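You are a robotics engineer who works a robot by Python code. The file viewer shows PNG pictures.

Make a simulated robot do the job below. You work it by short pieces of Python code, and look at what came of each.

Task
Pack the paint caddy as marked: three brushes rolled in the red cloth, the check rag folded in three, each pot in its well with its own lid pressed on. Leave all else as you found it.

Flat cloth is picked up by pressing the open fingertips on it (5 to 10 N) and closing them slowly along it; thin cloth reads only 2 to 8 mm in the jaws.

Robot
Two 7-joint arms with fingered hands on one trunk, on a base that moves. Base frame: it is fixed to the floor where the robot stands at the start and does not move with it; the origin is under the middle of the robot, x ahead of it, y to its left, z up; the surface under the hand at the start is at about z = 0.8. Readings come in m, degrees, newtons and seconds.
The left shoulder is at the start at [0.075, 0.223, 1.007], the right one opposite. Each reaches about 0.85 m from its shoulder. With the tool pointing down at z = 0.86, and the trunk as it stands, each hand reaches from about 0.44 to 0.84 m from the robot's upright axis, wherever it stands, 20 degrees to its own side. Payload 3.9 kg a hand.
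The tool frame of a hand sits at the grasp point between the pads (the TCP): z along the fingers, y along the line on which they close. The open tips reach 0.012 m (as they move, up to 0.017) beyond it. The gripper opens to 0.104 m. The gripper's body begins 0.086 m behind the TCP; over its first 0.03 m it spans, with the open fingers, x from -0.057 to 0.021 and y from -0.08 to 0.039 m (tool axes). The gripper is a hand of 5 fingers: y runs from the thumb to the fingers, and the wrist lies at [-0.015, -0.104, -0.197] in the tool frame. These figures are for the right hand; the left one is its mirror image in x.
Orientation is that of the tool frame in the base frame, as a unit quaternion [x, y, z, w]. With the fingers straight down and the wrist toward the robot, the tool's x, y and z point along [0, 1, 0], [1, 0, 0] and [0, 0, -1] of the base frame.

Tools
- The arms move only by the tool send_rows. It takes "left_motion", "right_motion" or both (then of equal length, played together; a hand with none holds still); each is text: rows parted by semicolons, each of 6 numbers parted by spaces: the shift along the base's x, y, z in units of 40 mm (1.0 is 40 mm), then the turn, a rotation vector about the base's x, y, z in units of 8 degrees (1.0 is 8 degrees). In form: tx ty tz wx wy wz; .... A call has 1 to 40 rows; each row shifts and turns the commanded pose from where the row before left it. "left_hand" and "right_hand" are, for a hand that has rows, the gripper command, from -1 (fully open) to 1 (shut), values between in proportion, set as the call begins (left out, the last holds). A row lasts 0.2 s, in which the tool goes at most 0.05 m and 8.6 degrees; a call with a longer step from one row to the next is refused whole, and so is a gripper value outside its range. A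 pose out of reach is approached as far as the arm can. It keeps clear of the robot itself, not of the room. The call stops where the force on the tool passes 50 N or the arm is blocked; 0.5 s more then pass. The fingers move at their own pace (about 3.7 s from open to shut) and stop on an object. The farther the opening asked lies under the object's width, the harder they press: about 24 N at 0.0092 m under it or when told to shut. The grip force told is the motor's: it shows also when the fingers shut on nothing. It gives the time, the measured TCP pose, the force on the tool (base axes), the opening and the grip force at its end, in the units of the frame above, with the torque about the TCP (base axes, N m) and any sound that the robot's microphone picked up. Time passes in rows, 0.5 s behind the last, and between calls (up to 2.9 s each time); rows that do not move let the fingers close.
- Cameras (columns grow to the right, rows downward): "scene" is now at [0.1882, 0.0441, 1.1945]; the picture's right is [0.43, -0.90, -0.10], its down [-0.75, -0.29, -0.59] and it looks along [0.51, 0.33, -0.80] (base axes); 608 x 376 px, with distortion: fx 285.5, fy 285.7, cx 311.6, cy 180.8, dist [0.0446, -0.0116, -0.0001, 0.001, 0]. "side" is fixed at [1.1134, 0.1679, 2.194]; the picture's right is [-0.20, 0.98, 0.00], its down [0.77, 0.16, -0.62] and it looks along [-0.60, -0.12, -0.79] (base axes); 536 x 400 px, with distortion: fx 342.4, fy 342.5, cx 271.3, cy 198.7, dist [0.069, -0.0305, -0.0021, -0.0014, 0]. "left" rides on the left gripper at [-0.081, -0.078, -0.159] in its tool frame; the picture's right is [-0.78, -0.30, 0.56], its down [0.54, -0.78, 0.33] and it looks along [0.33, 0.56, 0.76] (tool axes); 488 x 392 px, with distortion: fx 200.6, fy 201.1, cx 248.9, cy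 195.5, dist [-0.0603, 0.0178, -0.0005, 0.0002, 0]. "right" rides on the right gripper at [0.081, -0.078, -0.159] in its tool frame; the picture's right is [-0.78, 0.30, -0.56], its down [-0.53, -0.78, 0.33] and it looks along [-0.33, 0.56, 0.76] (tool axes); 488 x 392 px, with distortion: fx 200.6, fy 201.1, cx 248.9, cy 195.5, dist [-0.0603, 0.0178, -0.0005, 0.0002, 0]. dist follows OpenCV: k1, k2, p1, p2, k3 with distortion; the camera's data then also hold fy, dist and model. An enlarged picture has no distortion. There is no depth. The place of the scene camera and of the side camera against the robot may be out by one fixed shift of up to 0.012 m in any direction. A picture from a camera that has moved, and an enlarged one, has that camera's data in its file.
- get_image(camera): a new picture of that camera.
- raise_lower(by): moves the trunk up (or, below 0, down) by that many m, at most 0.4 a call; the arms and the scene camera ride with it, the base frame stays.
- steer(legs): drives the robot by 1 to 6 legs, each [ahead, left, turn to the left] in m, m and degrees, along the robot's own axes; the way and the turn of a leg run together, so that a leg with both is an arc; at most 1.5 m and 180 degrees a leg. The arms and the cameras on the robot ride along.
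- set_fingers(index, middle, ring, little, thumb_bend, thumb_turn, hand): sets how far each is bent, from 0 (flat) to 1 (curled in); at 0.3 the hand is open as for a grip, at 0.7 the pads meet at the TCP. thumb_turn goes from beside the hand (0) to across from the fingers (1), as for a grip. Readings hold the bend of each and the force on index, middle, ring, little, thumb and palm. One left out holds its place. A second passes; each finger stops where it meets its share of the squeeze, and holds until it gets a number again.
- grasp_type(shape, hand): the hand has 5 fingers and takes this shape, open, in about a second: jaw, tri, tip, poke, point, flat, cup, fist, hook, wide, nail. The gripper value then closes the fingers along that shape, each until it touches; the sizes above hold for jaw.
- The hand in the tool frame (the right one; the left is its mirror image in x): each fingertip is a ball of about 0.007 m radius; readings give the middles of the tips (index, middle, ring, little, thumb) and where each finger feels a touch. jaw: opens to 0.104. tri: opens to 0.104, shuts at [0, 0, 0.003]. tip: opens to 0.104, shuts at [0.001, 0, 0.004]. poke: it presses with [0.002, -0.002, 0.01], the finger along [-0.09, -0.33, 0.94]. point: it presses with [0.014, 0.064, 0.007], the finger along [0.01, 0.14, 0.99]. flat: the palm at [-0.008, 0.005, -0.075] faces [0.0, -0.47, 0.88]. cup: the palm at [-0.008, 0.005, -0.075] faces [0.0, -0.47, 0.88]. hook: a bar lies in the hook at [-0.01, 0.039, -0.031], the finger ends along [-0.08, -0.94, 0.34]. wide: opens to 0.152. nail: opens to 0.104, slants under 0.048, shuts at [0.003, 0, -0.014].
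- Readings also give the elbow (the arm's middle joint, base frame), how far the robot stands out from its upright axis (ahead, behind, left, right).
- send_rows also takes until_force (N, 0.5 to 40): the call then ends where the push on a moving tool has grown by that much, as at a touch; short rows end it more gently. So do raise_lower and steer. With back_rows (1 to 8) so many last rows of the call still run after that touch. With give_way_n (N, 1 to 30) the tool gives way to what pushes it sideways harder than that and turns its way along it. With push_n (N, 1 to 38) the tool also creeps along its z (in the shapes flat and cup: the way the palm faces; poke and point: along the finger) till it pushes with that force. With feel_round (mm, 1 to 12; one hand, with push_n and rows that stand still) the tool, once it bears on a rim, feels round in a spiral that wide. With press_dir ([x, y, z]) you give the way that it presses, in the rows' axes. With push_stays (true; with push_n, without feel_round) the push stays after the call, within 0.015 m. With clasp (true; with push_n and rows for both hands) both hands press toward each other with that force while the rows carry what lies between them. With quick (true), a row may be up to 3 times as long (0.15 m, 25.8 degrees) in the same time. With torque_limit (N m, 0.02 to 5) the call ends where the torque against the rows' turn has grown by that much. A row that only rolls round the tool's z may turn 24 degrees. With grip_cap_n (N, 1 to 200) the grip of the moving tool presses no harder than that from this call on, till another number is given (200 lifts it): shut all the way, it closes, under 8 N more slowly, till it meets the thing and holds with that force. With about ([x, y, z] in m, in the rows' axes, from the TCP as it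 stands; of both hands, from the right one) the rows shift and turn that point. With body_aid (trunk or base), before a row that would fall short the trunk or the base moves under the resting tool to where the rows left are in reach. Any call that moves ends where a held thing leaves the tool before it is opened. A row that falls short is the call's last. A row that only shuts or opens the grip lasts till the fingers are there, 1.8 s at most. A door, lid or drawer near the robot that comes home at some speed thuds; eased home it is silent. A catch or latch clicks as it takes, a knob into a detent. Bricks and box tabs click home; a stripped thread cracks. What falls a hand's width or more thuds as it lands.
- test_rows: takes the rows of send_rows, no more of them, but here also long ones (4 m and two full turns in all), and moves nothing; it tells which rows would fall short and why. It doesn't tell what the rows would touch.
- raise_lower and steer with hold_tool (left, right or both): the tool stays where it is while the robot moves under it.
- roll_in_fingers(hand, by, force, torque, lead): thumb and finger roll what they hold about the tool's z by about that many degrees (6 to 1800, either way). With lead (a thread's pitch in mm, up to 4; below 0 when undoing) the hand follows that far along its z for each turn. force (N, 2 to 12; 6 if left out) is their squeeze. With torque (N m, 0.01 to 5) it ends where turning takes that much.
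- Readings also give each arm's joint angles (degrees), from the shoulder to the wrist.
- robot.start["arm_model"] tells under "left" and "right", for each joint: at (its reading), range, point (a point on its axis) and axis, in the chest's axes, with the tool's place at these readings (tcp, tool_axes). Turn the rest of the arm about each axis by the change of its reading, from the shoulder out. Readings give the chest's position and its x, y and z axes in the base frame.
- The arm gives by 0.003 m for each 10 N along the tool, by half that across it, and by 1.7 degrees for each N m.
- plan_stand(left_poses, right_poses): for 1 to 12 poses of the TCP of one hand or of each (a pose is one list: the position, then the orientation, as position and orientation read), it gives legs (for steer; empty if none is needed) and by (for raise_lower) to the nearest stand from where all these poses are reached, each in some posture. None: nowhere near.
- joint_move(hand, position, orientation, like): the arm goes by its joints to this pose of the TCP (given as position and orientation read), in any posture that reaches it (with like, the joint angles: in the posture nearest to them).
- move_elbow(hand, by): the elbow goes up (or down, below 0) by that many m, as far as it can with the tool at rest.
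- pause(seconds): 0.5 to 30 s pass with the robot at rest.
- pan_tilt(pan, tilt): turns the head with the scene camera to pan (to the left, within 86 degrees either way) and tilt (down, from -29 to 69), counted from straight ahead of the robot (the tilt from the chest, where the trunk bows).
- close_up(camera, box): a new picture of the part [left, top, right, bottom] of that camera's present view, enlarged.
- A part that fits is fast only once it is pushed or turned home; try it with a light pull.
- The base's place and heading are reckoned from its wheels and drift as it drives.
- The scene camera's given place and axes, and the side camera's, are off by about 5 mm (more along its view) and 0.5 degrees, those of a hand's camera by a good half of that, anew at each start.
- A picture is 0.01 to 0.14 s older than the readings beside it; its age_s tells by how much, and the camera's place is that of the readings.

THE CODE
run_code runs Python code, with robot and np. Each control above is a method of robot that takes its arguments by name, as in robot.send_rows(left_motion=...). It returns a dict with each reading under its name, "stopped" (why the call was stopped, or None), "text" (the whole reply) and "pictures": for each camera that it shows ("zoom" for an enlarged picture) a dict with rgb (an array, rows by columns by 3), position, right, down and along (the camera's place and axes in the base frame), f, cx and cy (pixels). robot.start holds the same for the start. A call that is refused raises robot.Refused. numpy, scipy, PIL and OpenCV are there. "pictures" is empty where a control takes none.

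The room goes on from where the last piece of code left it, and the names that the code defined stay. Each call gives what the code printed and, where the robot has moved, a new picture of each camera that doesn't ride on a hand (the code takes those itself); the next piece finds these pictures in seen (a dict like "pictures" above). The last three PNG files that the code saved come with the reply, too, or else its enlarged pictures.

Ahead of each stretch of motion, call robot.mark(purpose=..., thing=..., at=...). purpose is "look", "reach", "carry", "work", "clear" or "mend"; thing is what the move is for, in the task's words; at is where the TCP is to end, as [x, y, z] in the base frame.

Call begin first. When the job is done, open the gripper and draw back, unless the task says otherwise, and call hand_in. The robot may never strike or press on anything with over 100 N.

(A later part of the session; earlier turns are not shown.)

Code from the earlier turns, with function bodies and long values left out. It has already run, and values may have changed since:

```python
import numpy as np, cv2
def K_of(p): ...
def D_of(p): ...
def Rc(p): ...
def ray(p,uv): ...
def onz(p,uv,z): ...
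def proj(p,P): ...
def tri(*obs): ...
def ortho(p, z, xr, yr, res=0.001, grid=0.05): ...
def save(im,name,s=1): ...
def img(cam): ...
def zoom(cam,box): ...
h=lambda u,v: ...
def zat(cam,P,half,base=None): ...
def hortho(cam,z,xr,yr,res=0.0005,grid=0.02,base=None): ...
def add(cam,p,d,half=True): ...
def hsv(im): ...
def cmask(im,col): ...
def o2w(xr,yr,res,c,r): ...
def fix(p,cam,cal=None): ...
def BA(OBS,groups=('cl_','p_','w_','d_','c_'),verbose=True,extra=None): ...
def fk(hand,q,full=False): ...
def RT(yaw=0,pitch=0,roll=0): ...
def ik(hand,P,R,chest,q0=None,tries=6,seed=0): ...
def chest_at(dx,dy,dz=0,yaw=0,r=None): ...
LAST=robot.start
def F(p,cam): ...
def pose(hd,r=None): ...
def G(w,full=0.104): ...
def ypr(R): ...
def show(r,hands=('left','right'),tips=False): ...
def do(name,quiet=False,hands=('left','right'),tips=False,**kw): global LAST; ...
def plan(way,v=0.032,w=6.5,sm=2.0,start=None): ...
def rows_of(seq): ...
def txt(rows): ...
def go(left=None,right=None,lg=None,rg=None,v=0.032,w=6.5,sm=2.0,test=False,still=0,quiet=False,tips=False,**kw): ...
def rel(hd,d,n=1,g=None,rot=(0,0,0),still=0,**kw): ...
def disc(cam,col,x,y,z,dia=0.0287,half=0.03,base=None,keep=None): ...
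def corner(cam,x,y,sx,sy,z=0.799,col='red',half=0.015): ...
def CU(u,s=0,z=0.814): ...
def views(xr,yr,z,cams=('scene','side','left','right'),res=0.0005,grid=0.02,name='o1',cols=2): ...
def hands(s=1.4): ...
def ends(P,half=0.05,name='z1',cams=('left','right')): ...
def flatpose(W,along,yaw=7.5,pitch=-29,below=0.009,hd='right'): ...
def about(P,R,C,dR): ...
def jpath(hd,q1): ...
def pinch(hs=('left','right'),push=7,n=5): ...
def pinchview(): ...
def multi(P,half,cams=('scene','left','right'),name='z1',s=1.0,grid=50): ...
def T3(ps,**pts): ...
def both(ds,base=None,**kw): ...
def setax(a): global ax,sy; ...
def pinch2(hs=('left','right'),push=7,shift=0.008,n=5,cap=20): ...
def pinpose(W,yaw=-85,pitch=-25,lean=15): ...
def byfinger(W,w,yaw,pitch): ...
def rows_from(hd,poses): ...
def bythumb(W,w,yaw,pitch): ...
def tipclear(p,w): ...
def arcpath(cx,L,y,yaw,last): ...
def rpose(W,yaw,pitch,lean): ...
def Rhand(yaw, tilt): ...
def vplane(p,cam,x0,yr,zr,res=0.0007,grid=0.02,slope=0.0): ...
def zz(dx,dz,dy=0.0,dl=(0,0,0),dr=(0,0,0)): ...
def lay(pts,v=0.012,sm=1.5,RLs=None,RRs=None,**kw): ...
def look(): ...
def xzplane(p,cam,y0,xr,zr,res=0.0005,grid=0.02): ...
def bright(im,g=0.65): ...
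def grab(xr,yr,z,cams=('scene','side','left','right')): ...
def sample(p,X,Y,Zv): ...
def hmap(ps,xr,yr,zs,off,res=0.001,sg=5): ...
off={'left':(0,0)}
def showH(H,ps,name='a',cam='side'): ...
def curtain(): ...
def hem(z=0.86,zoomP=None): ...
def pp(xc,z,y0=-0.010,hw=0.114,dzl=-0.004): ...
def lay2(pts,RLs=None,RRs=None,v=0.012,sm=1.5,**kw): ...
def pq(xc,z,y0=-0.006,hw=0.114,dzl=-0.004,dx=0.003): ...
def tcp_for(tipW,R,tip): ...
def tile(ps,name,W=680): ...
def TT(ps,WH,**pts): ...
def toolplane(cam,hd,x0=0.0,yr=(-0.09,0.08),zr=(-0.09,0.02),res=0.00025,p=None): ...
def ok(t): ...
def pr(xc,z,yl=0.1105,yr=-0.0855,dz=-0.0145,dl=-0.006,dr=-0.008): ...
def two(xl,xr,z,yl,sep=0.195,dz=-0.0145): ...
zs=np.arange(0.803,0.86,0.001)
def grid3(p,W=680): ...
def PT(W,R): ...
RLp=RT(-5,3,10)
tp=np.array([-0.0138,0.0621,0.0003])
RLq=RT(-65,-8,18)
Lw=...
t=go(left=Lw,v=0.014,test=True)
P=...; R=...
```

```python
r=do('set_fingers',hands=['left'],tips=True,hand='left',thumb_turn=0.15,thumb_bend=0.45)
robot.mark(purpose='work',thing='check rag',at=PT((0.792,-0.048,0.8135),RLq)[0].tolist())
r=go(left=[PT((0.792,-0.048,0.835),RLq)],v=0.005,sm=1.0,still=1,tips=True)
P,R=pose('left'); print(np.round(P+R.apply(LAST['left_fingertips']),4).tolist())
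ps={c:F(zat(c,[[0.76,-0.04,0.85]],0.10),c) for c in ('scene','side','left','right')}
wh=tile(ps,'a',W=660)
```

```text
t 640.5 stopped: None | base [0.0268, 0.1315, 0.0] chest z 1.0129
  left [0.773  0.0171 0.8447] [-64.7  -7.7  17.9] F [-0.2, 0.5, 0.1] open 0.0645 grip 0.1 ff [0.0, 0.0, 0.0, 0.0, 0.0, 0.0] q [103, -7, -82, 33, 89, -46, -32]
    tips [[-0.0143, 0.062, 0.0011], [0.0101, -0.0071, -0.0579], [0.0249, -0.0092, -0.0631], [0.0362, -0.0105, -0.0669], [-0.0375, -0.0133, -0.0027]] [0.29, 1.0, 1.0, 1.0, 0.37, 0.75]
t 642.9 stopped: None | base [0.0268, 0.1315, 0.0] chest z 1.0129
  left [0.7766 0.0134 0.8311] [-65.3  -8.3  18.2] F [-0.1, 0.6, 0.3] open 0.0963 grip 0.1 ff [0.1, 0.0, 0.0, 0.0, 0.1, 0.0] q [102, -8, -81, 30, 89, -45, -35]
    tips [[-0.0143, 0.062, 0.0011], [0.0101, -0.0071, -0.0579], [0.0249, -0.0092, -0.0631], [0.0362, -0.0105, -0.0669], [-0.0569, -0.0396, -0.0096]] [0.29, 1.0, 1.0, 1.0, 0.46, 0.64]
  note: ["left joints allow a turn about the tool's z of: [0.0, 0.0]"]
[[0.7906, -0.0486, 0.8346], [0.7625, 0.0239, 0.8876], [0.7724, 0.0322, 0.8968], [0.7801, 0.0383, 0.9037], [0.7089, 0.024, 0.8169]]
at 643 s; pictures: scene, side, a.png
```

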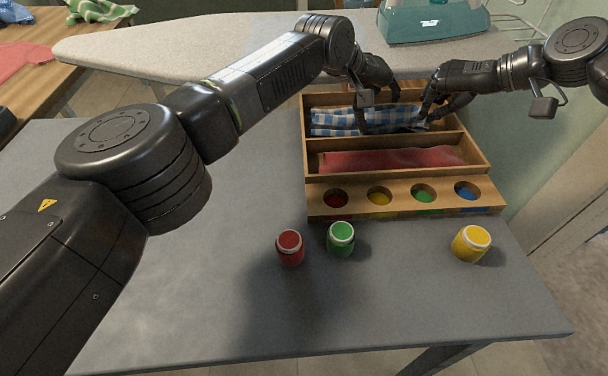

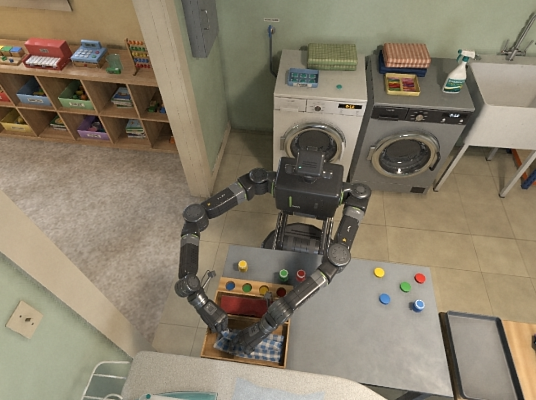

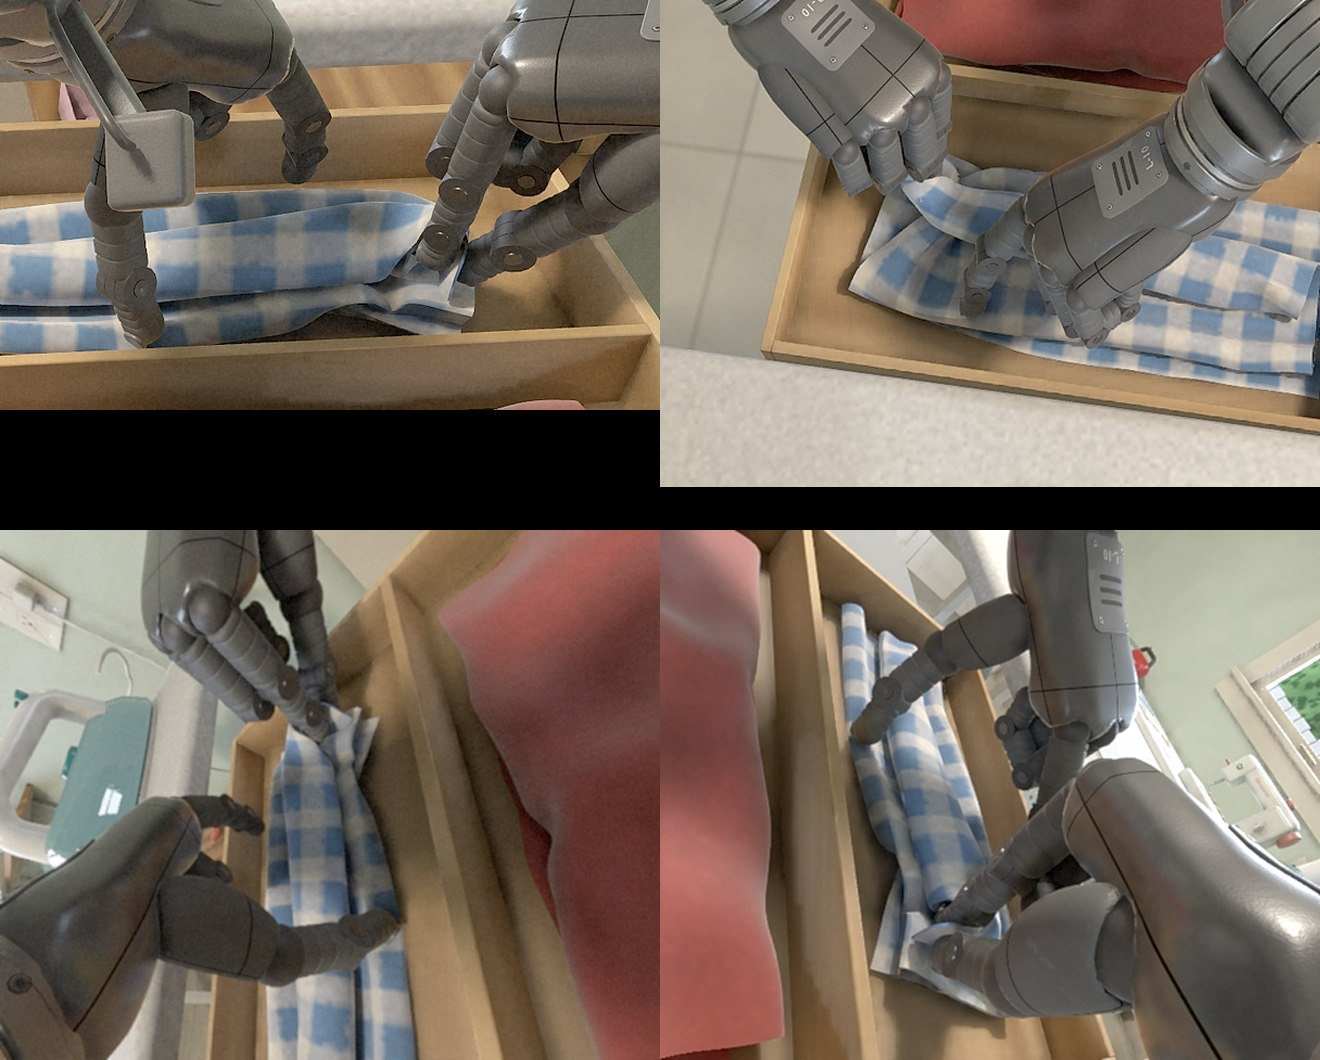

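```python
robot.mark(purpose='clear',thing='check rag',at=PT((0.786,-0.046,0.855),RLq)[0].tolist())
r=go(left=[PT((0.786,-0.046,0.855),RLq)],v=0.008,sm=0.8,tips=True)
r=do('set_fingers',hands=['left'],tips=True,hand='left',thumb_turn=0.0,thumb_bend=0.45)
P,R=pose('left'); print(np.round(P+R.apply(LAST['left_fingertips']),4).tolist())
ps={c:F(zat(c,[[0.76,-0.02,0.85]],0.11),c) for c in ('scene','side','left','right')}
wh=tile(ps,'a',W=660)
```

```text
t 644.2 stopped: None | base [0.0268, 0.1315, 0.0] chest z 1.0124
  left [0.7709 0.0157 0.8508] [-65.2  -8.   17.9] F [-0.1, 0.1, 0.1] open 0.0991 grip 0.2 ff [0.0, 0.1, 0.0, 0.0, 0.0, 0.0] q [104, -6, -85, 34, 92, -46, -32]
    tips [[-0.0143, 0.062, 0.0011], [0.0101, -0.0071, -0.0579], [0.0249, -0.0092, -0.0631], [0.0362, -0.0105, -0.0669], [-0.065, -0.0372, -0.015]] [0.29, 1.0, 1.0, 1.0, 0.42, 0.57]
  note: ["left joints allow a turn about the tool's z of: [0.0, -80.0]"]
t 645.5 stopped: None | base [0.0268, 0.1315, 0.0] chest z 1.0124
  left [0.7714 0.0164 0.8509] [-65.1  -8.   17.7] F [-0.1, 0.4, 0.3] open 0.1012 grip 0.1 ff [0.0, 0.0, 0.1, 0.0, 0.0, 0.0] q [104, -6, -84, 34, 92, -46, -32]
    tips [[-0.0143, 0.062, 0.0011], [0.0101, -0.0071, -0.0579], [0.0249, -0.0092, -0.0631], [0.0362, -0.0105, -0.0669], [-0.0722, -0.036, -0.0204]] [0.29, 1.0, 1.0, 1.0, 0.36, 0.53]
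[[0.7855, -0.0456, 0.8542], [0.7578, 0.0267, 0.9076], [0.7677, 0.0351, 0.9167], [0.7754, 0.0412, 0.9235], [0.6885, 0.0168, 0.8434]]
at 645 s; pictures: scene, side, a.png
```

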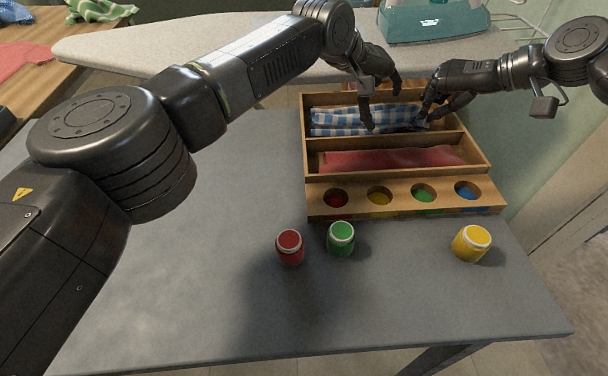

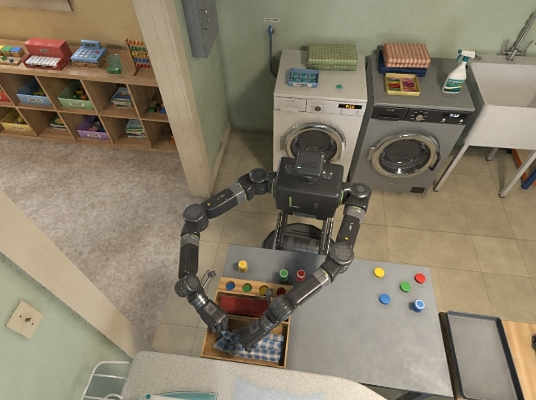

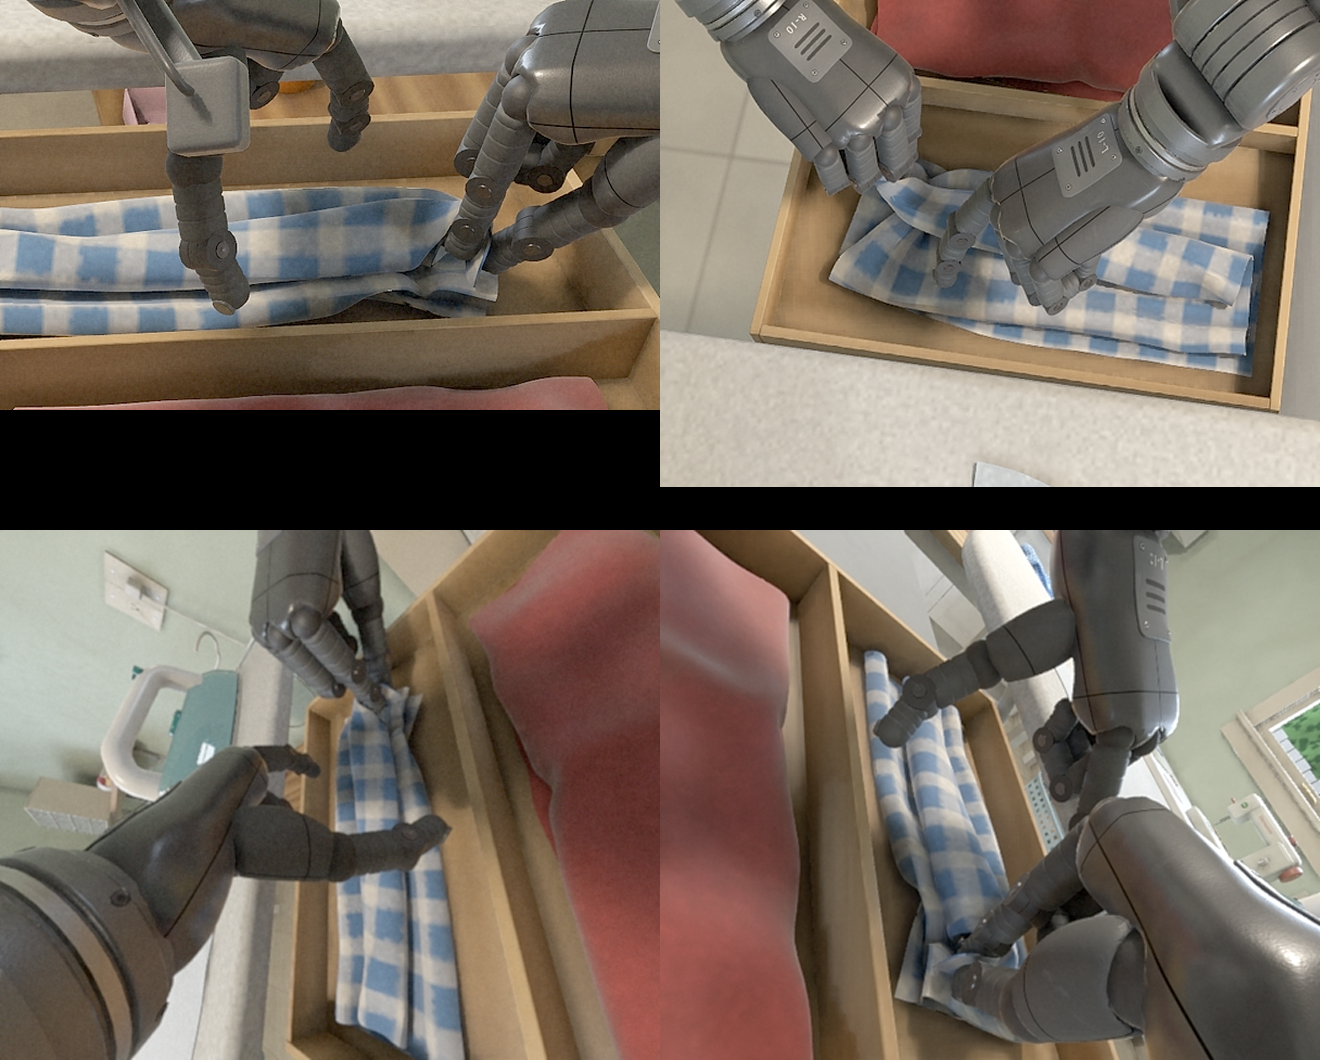

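```python
r=go(left=[PT((0.784,-0.046,0.866),RLq)],v=0.008,sm=0.5,quiet=True)
r=do('grasp_type',hands=['left'],tips=True,shape='point',hand='left')
RLq=RT(-66,-6,17)
Lw=[PT((0.787,-0.048,0.84),RLq),PT((0.788,-0.048,0.8135),RLq)]
t=go(left=Lw,v=0.008,test=True)
if 'every row is in reach' in str(t):
    robot.mark(purpose='work',thing='check rag',at=Lw[-1][0].tolist())
    r=go(left=Lw,v=[0.006,0.006],sm=1.0,still=2,tips=True)
P,R=pose('left'); print(np.round(P+R.apply(LAST['left_fingertips']),4).tolist())
ps={c:F(zat(c,[[0.76,-0.04,0.84]],0.10),c) for c in ('scene','side','left','right')}
wh=tile(ps,'a',W=660)
```

```text
t 647.3 stopped: None | base [0.0268, 0.1315, 0.0] chest z 1.0124
  left [0.7692 0.0156 0.8615] [-64.7  -8.   18.2] F [0.0, 0.3, 0.1] open 0.096 grip 0.0 ff [0.0, 0.0, 0.0, 0.0, 0.0, 0.0] q [105, -6, -85, 36, 91, -46, -29]
    tips [[-0.0143, 0.062, 0.0011], [0.0101, -0.0071, -0.0579], [0.0249, -0.0092, -0.0631], [0.0362, -0.0105, -0.0669], [-0.0168, 0.0291, -0.0252]] [0.29, 1.0, 1.0, 1.0, 0.97, 0.87]
9 rows: every row is in reach
left fingertips at the last pose, as now bent (base frame): [[0.788, -0.048, 0.814], [0.763, 0.023, 0.869], [0.774, 0.031, 0.878], [0.782, 0.037, 0.885], [0.764, -0.02, 0.833]]
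t 649.8 stopped: None | base [0.0268, 0.1315, 0.0] chest z 1.0125
  left [0.7758 0.0142 0.8123] [-66.1  -6.   17.2] F [-0.4, 0.5, 2.1] open 0.096 grip 0.1 ff [0.0, 0.0, 0.0, 0.1, 0.0, 0.1] q [101, -12, -81, 22, 93, -46, -42]
    tips [[-0.0131, 0.0631, -0.0006], [0.0101, -0.0071, -0.0579], [0.0249, -0.0092, -0.0631], [0.0362, -0.0105, -0.0669], [-0.0181, 0.0307, -0.0267]] [0.28, 1.0, 1.0, 1.0, 0.99, 0.87]
  note: ["left joints allow a turn about the tool's z of: [0.0, 0.0]"]
[[0.7898, -0.0486, 0.8157], [0.7636, 0.0232, 0.8695], [0.7739, 0.0311, 0.8786], [0.7819, 0.0369, 0.8854], [0.7643, -0.022, 0.8356]]
at 650 s; pictures: scene, side, a.png
```

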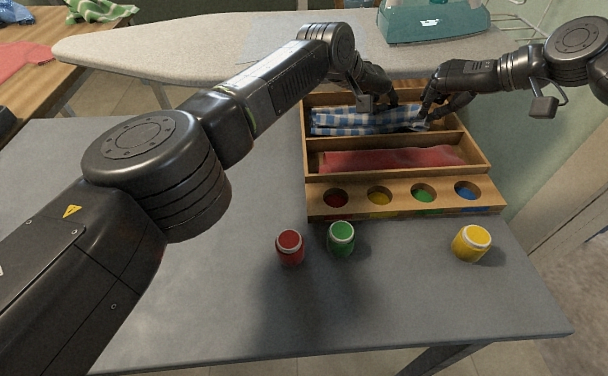

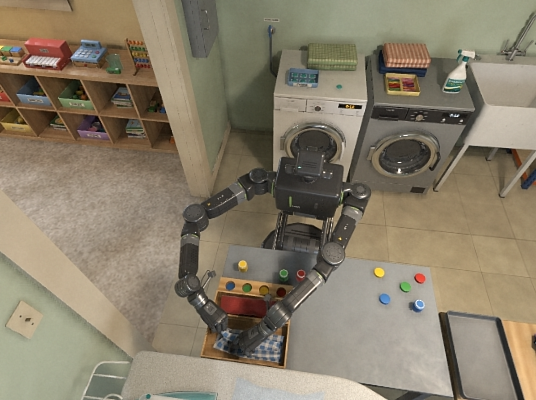

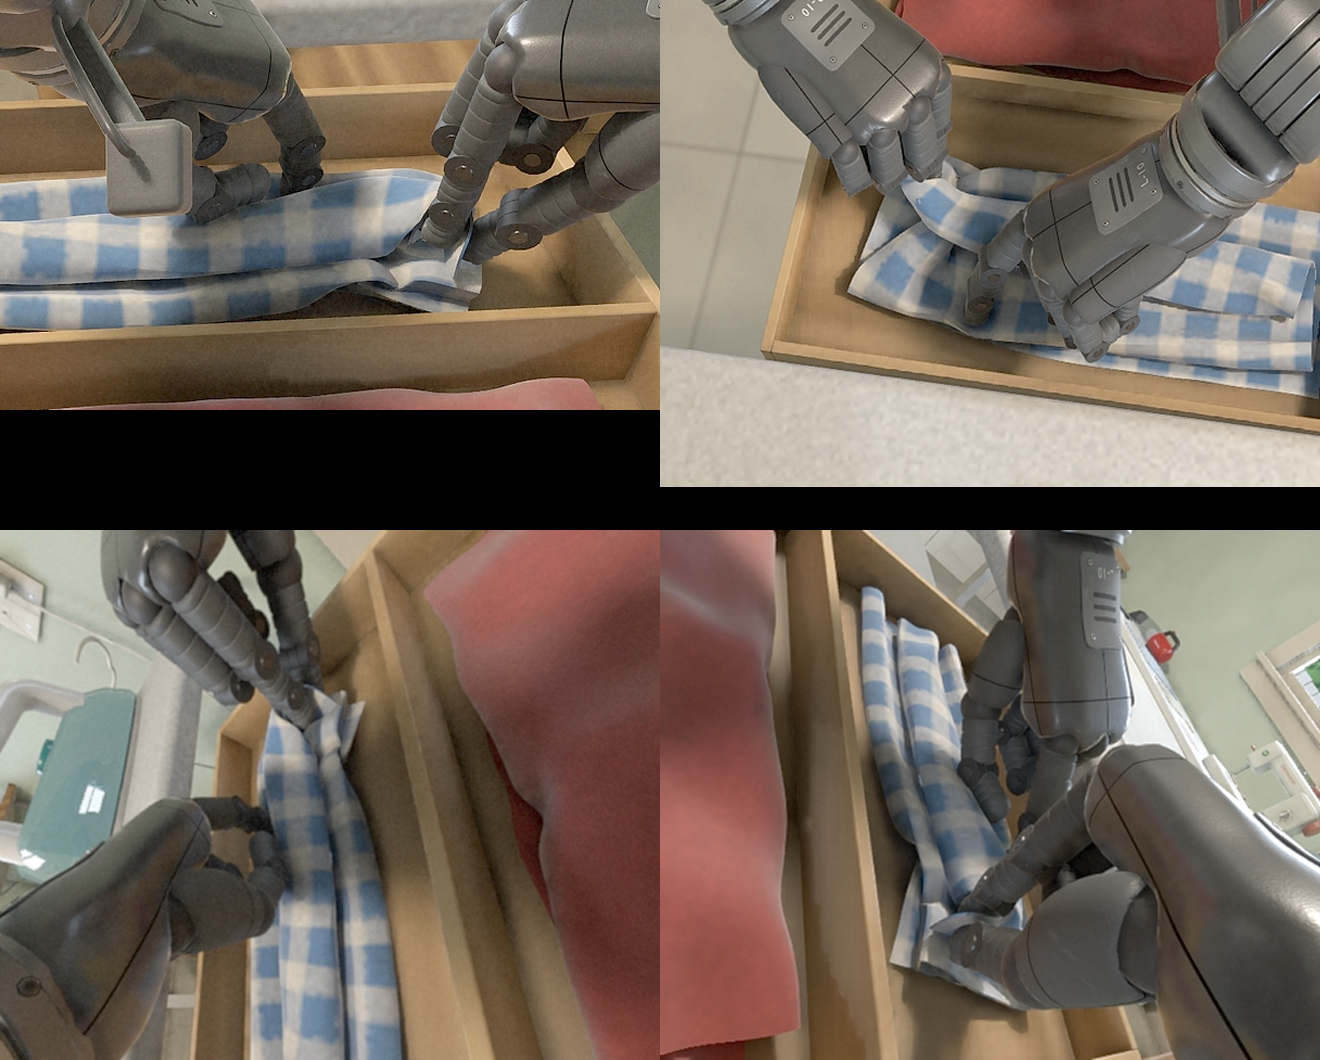

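```python
Rw=[(np.array([0.716,-0.102,0.849]),RT(70,-12,-8)),(np.array([0.704,-0.107,0.846]),RT(72,-8,-5))]
t=go(right=Rw,v=0.005,sm=1.0,test=True)
if 'every row is in reach' in str(t):
    robot.mark(purpose='work',thing='check rag',at=[0.704,-0.107,0.846])
    r=go(right=Rw,v=0.004,w=3,sm=1.0,still=2,until_force=2.5)
    ps={c:F(zat(c,[[0.74,-0.04,0.84]],0.10),c) for c in ('scene','side','left','right')}
    wh=tile(ps,'a',W=660)
```

```text
7 rows: every row is in reach
right fingertips at the last pose, as now bent (base frame): [[0.704, -0.101, 0.842], [0.704, -0.119, 0.904], [0.718, -0.126, 0.913], [0.728, -0.132, 0.918], [0.702, -0.114, 0.841]]
t 652.2 stopped: None | base [0.0268, 0.1315, 0.0] chest z 1.0125
  right [ 0.7043 -0.1075  0.8466] [71.7 -8.1 -5.2] F [-0.2, 0.4, 0.0] open 0.0 grip 19.9 ff [0.0, 0.0, 0.0, 0.1, 0.0, 0.1] q [106, 42, -90, 59, 127, -64, -64]
  note: ["right joints allow a turn about the tool's z of: [200.0, -30.0]"]
at 652 s; pictures: scene, side, a.png
```

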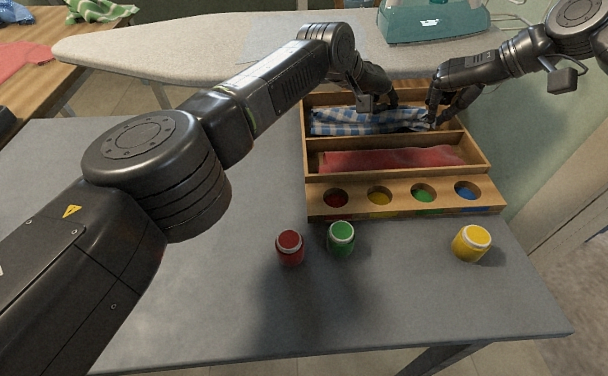

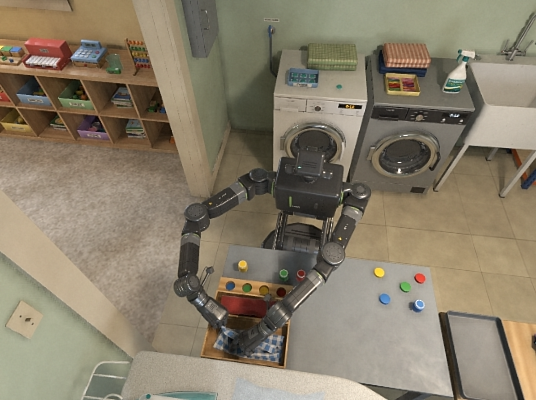

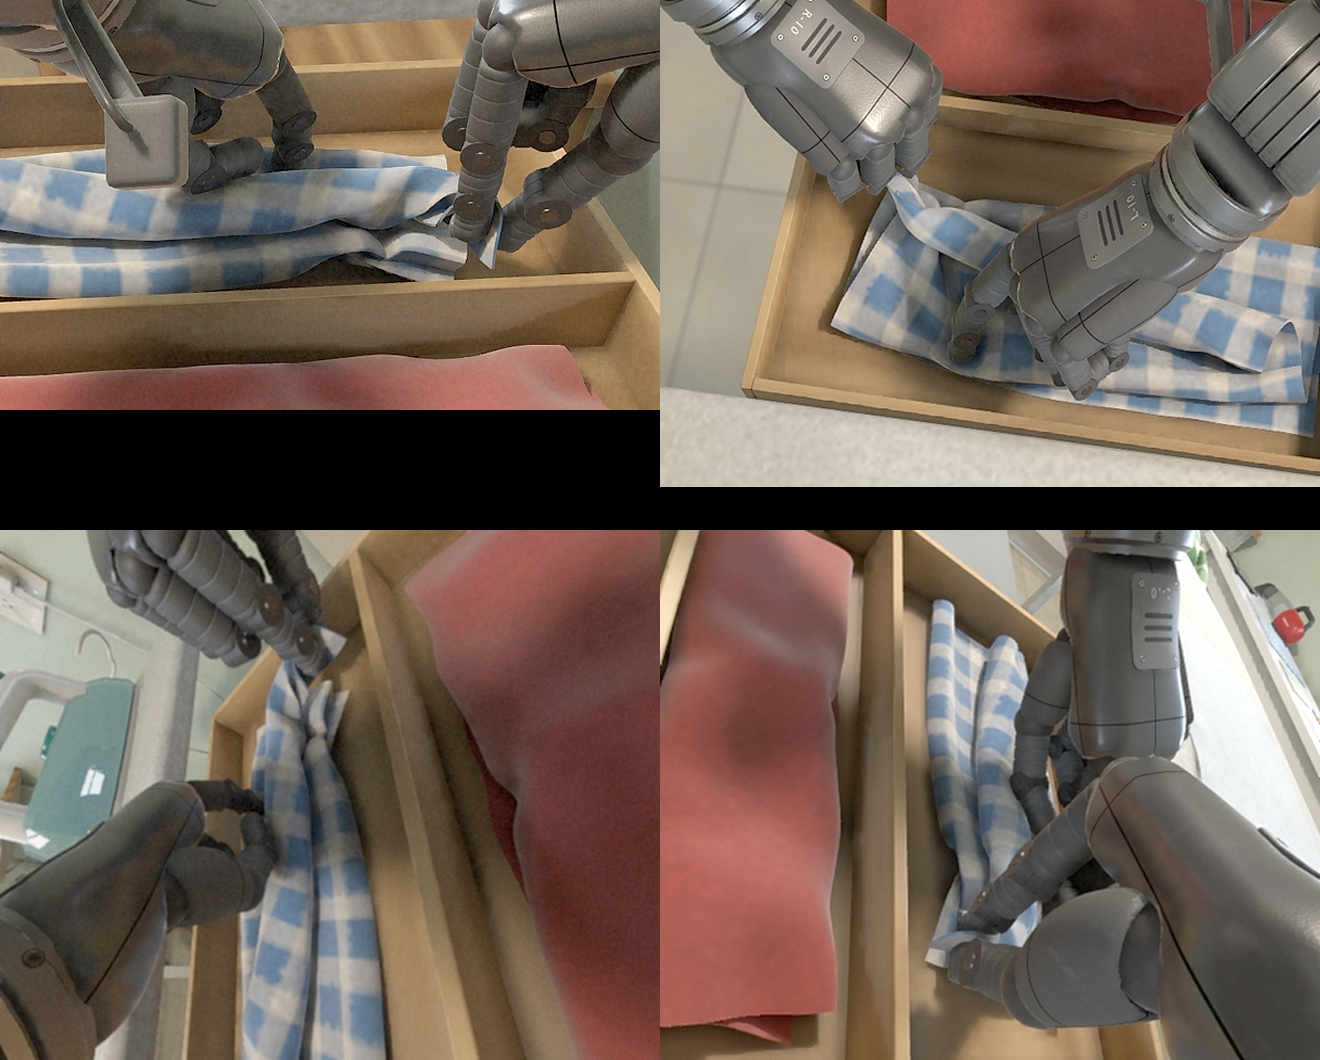

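```python
robot.mark(purpose='clear',thing='check rag',at=[0.705,-0.105,0.885])
r=go(right=[(np.array([0.704,-0.104,0.843]),RT(72,-8,-5))],v=0.002,sm=0.5,rg=G(0.02),still=2)
r=go(right=[(np.array([0.702,-0.107,0.885]),RT(70,-10,-5))],v=0.008,sm=0.8,still=1)
ps={c:F(zat(c,[[0.74,-0.04,0.83]],0.10),c) for c in ('scene','side','left','right')}
wh=tile(ps,'a',W=660)
```

```text
t 653.6 stopped: None | base [0.0268, 0.1315, 0.0] chest z 1.0125
  right [ 0.7038 -0.1045  0.843 ] [72.1 -8.2 -5.1] F [-0.4, 0.1, 0.2] open 0.0193 grip 0.1 ff [0.0, 0.0, 0.0, 0.0, 0.0, 0.0] q [106, 42, -90, 59, 127, -64, -65]
  note: ["right joints allow a turn about the tool's z of: [200.0, -30.0]"]
t 655.8 stopped: None | base [0.0268, 0.1315, 0.0] chest z 1.0129
  right [ 0.7017 -0.1064  0.8851] [ 70.1 -10.   -4.9] F [-0.4, 0.0, 0.1] open 0.019 grip 0.0 ff [0.0, 0.1, 0.0, 0.0, 0.0, 0.0] q [110, 43, -90, 60, 128, -65, -61]
  note: ["right joints allow a turn about the tool's z of: [190.0, -30.0]"]
at 656 s; pictures: scene, side, a.png
```

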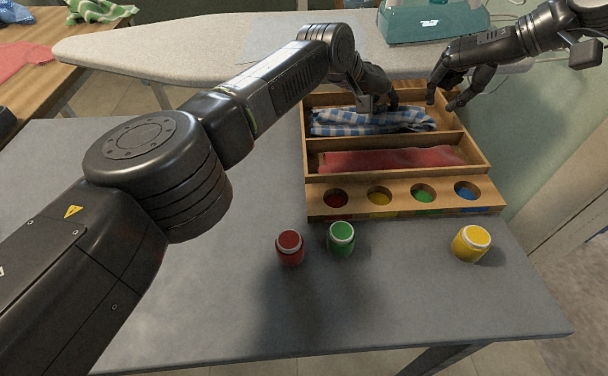

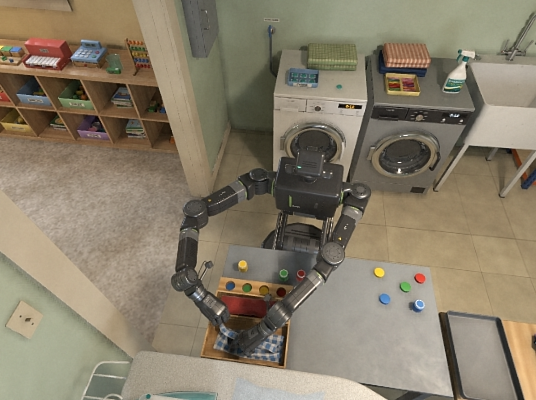

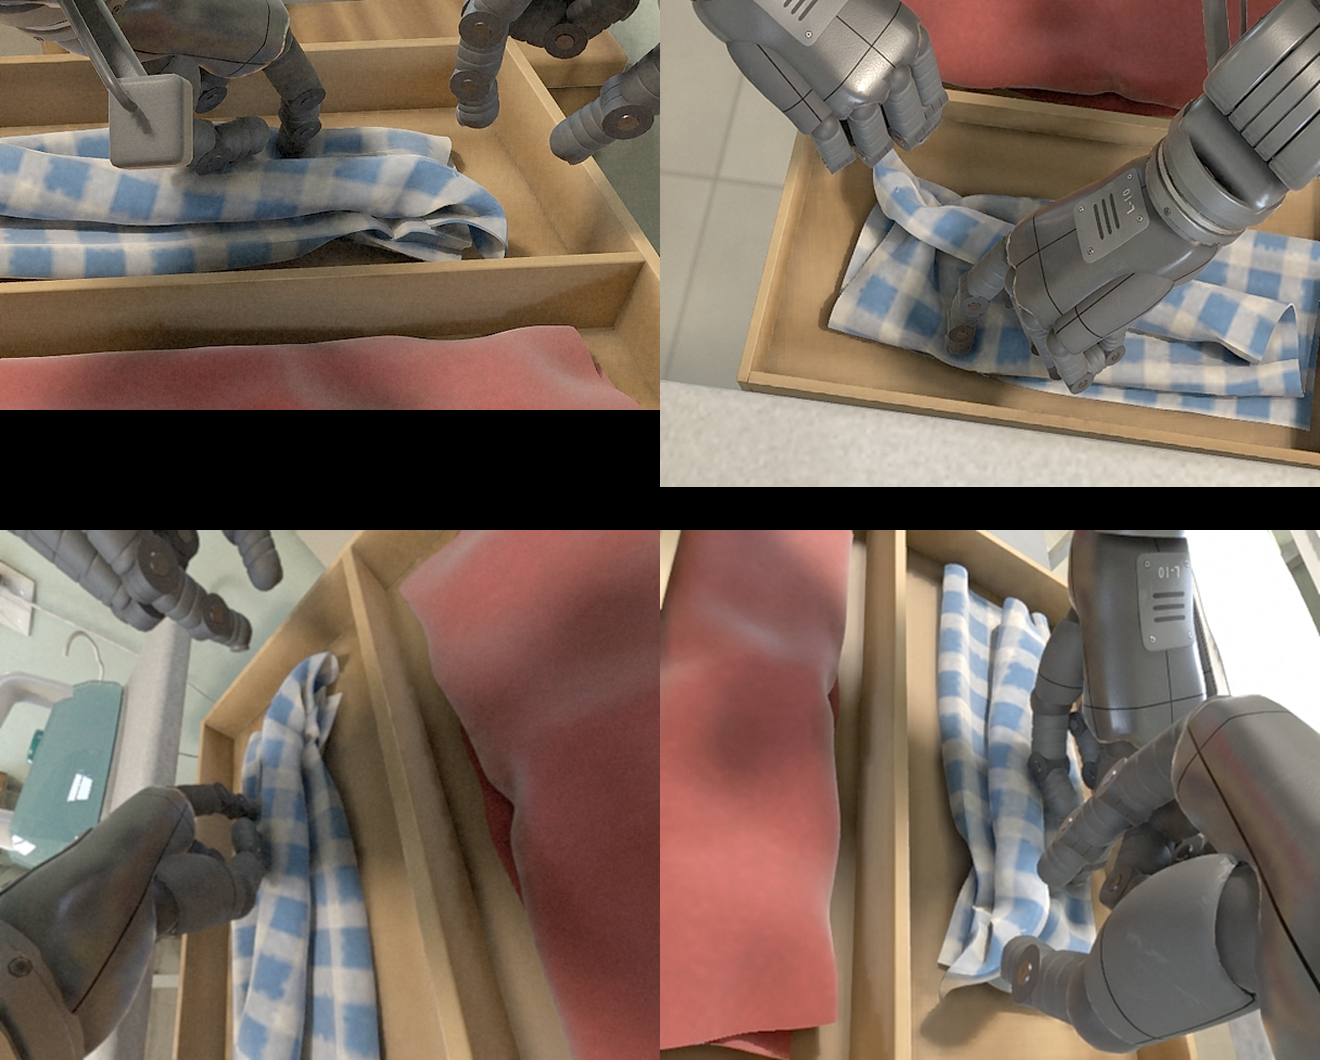

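```python
robot.mark(purpose='clear',thing='check rag',at=[0.72,0.14,0.90])
Lw=[PT((0.788,-0.046,0.85),RLq),PT((0.775,0.04,0.885),RT(-55,-5,10)),(np.array([0.725,0.15,0.90]),RT(-45,0,5))]
r=go(left=Lw,v=[0.012,0.025,0.025],sm=1.2,still=1)
g=grab((0.67,0.83),(-0.14,0.15),0.82)
wh=tile(g,'a')
X,Y,H,S=hmap({k:g[k] for k in ('side','left','scene')},(0.66,0.83),(-0.15,0.15),zs,off,sg=4); showH(H,g,'c',cam='side')
views((0.65,0.85),(-0.17,0.17),0.82,cams=('side',),cols=1,res=0.0003)
```

```text
t 659.2 stopped: None | base [0.0268, 0.1315, 0.0] chest z 1.014
  left [0.7242 0.1509 0.8996] [-45.2   0.3   5.1] F [0.0, 0.1, 0.0] open 0.0 grip 0.1 ff [0.1, 0.1, 0.0, 0.0, 0.0, 0.1] q [112, 16, -88, 60, 90, -61, -1]
  note: ["left joints allow a turn about the tool's z of: [40.0, -100.0]"]
at 659 s; pictures: scene, side, a.png, c.png, o1.png
```

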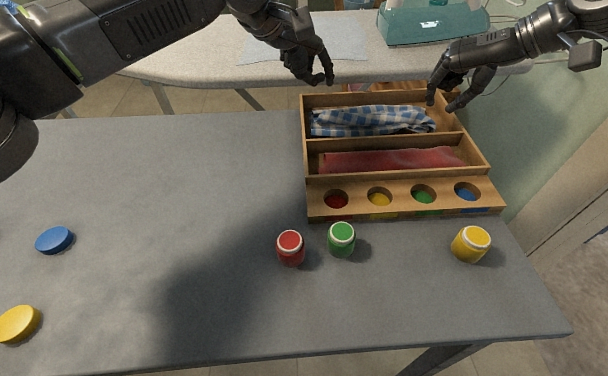

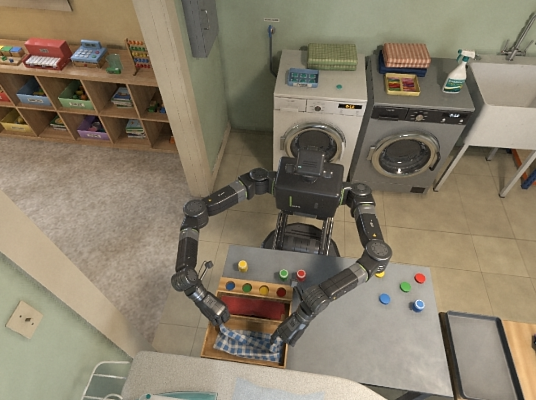

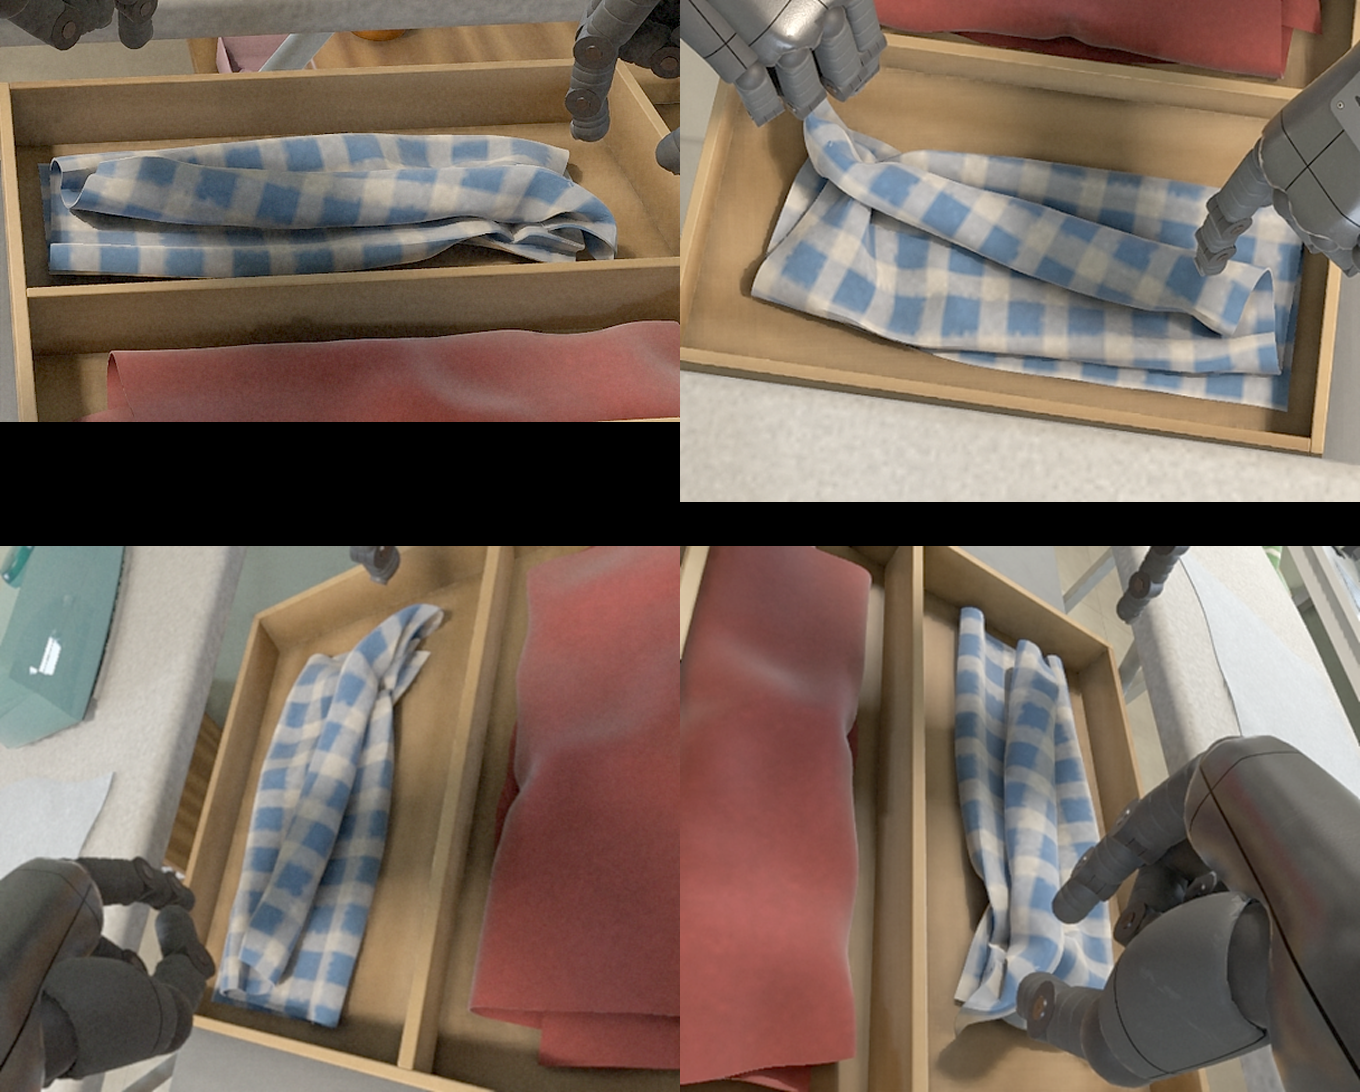

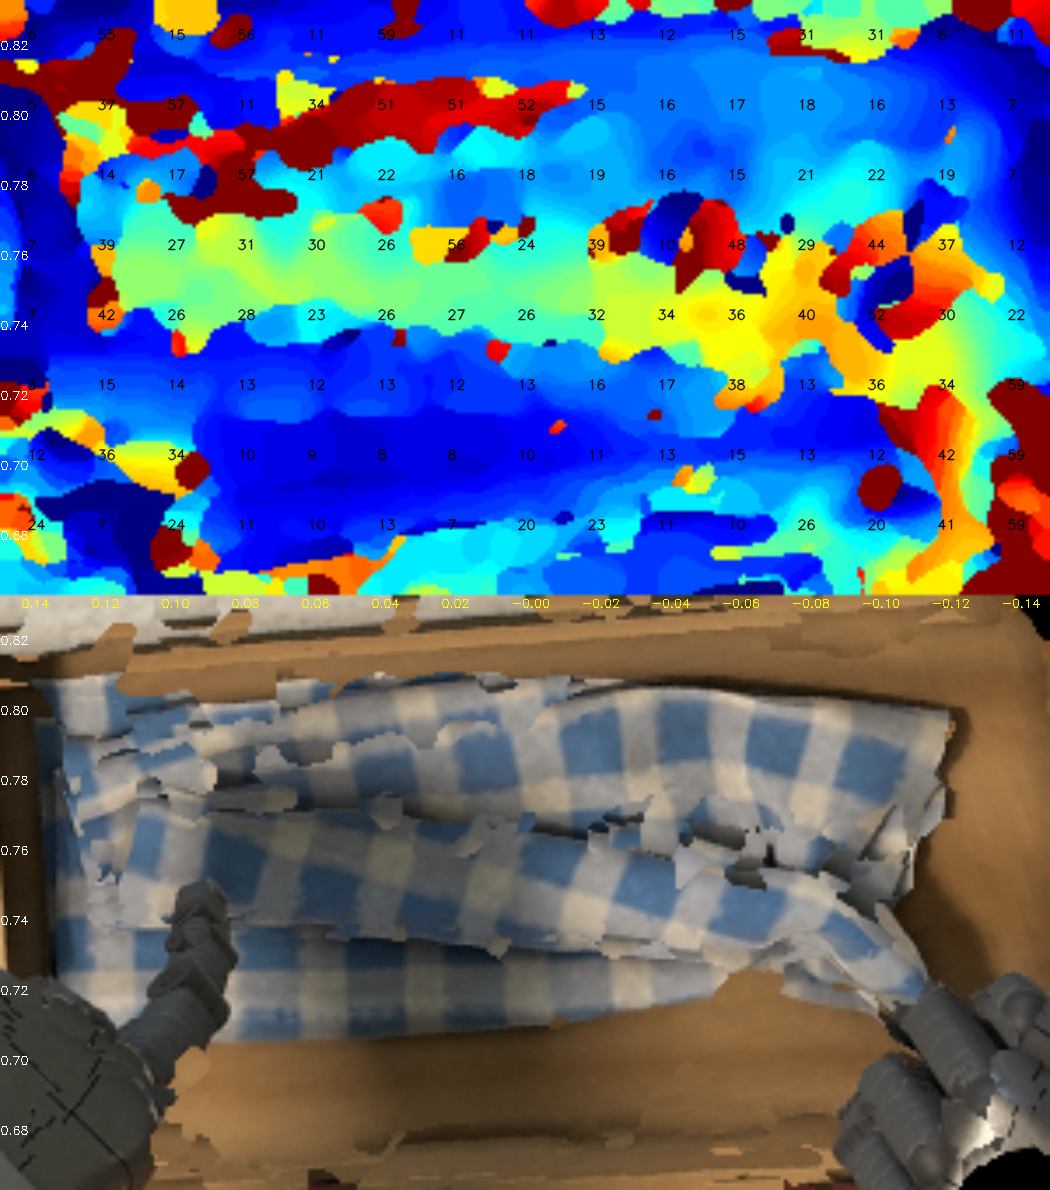

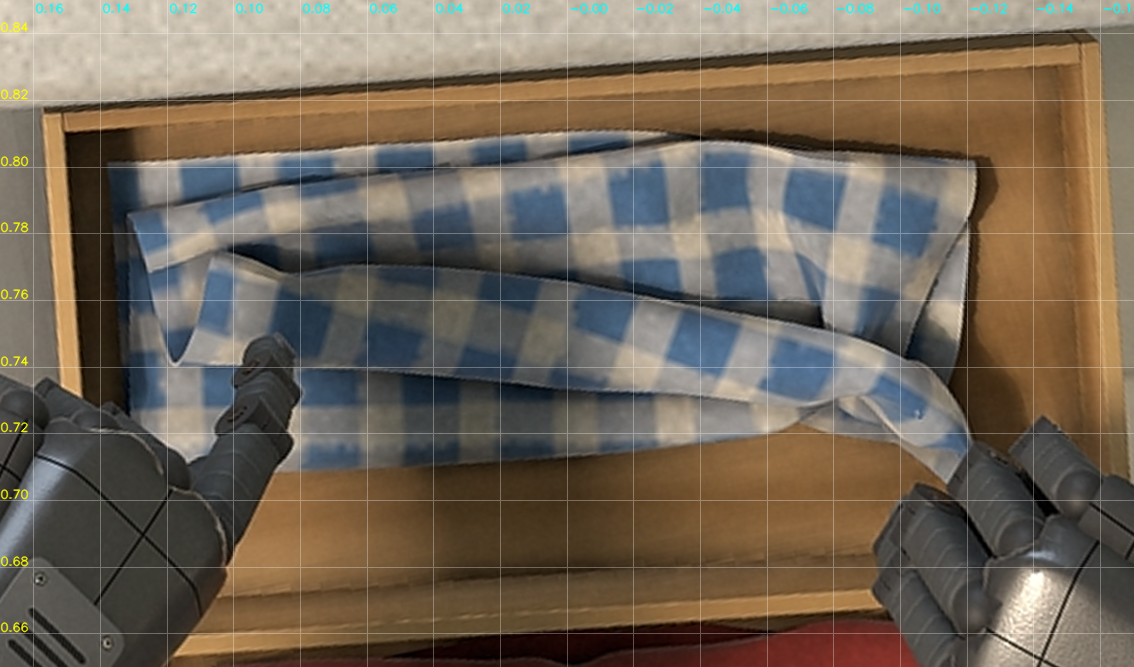

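```python
R6=RT(0,-2,-3)
Pc=np.array([0.757,0.097,0.8265])
t=go(left=[(np.array([0.750,0.11,0.885]),RT(-10,-2,-2)),(np.array([0.757,0.097,0.852]),R6),(Pc,R6)],test=True)
if 'every row is in reach' in str(t):
    robot.mark(purpose='reach',thing='check rag',at=Pc.tolist())
    r=do('grasp_type',quiet=True,shape='tip',hand='left')
    r=go(left=[(np.array([0.745,0.115,0.895]),RT(-15,-2,-2)),(np.array([0.757,0.097,0.865]),R6)],v=0.005,w=4,sm=1.2,lg=G(0.032),tips=True)
    r=go(left=[(Pc,R6)],v=0.008,sm=0.8,tips=True)
    P,R=pose('left'); print(np.round(P+R.apply(LAST['left_fingertips']),4).tolist())
    ps={c:F(zat(c,[[0.755,0.10,0.83]],0.045),c) for c in ('scene','side','left','right')}
    wh=tile(ps,'a',W=660)
```

```text
10 rows: every row is in reach
left fingertips at the last pose, as now bent (base frame): [[0.82, 0.083, 0.83], [0.748, 0.11, 0.884], [0.746, 0.125, 0.888], [0.745, 0.137, 0.891], [0.787, 0.08, 0.856]]
t 663.9 stopped: None | base [0.0268, 0.1315, 0.0] chest z 1.0119
  left [0.7573 0.0964 0.8654] [-0.1 -1.9 -3.2] F [0.0, 0.2, 0.1] open 0.0314 grip 0.1 ff [0.0, 0.0, 0.0, 0.0, 0.0, 0.0] q [113, 1, -98, 50, 72, -64, 57]
    tips [[0.0, 0.0228, 0.0035], [0.0086, -0.0036, -0.047], [0.0251, -0.0065, -0.056], [0.0372, -0.0076, -0.0617], [0.0004, -0.0233, 0.0027]] [0.57, 0.93, 0.95, 0.96, 0.57, 1.0]
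  note: ["left joints allow a turn about the tool's z of: [60.0, -30.0]"]
t 665.6 stopped: None | base [0.0268, 0.1315, 0.0] chest z 1.0119
  left [0.7566 0.0968 0.8265] [ 0.2 -2.3 -3. ] F [-0.1, -0.2, 0.0] open 0.0314 grip 0.0 ff [0.0, 0.1, 0.0, 0.1, 0.0, 0.1] q [110, 1, -99, 52, 69, -61, 61]
    tips [[0.0, 0.0228, 0.0035], [0.0086, -0.0036, -0.047], [0.0251, -0.0065, -0.056], [0.0372, -0.0076, -0.0617], [0.0004, -0.0233, 0.0027]] [0.57, 0.93, 0.95, 0.96, 0.57, 1.0]
  note: ["left joints allow a turn about the tool's z of: [60.0, -40.0]"]
[[0.7795, 0.0967, 0.8239], [0.7511, 0.1078, 0.8728], [0.7478, 0.1248, 0.8808], [0.7464, 0.1371, 0.8858], [0.7334, 0.097, 0.8228]]
at 666 s; pictures: scene, side, a.png
```

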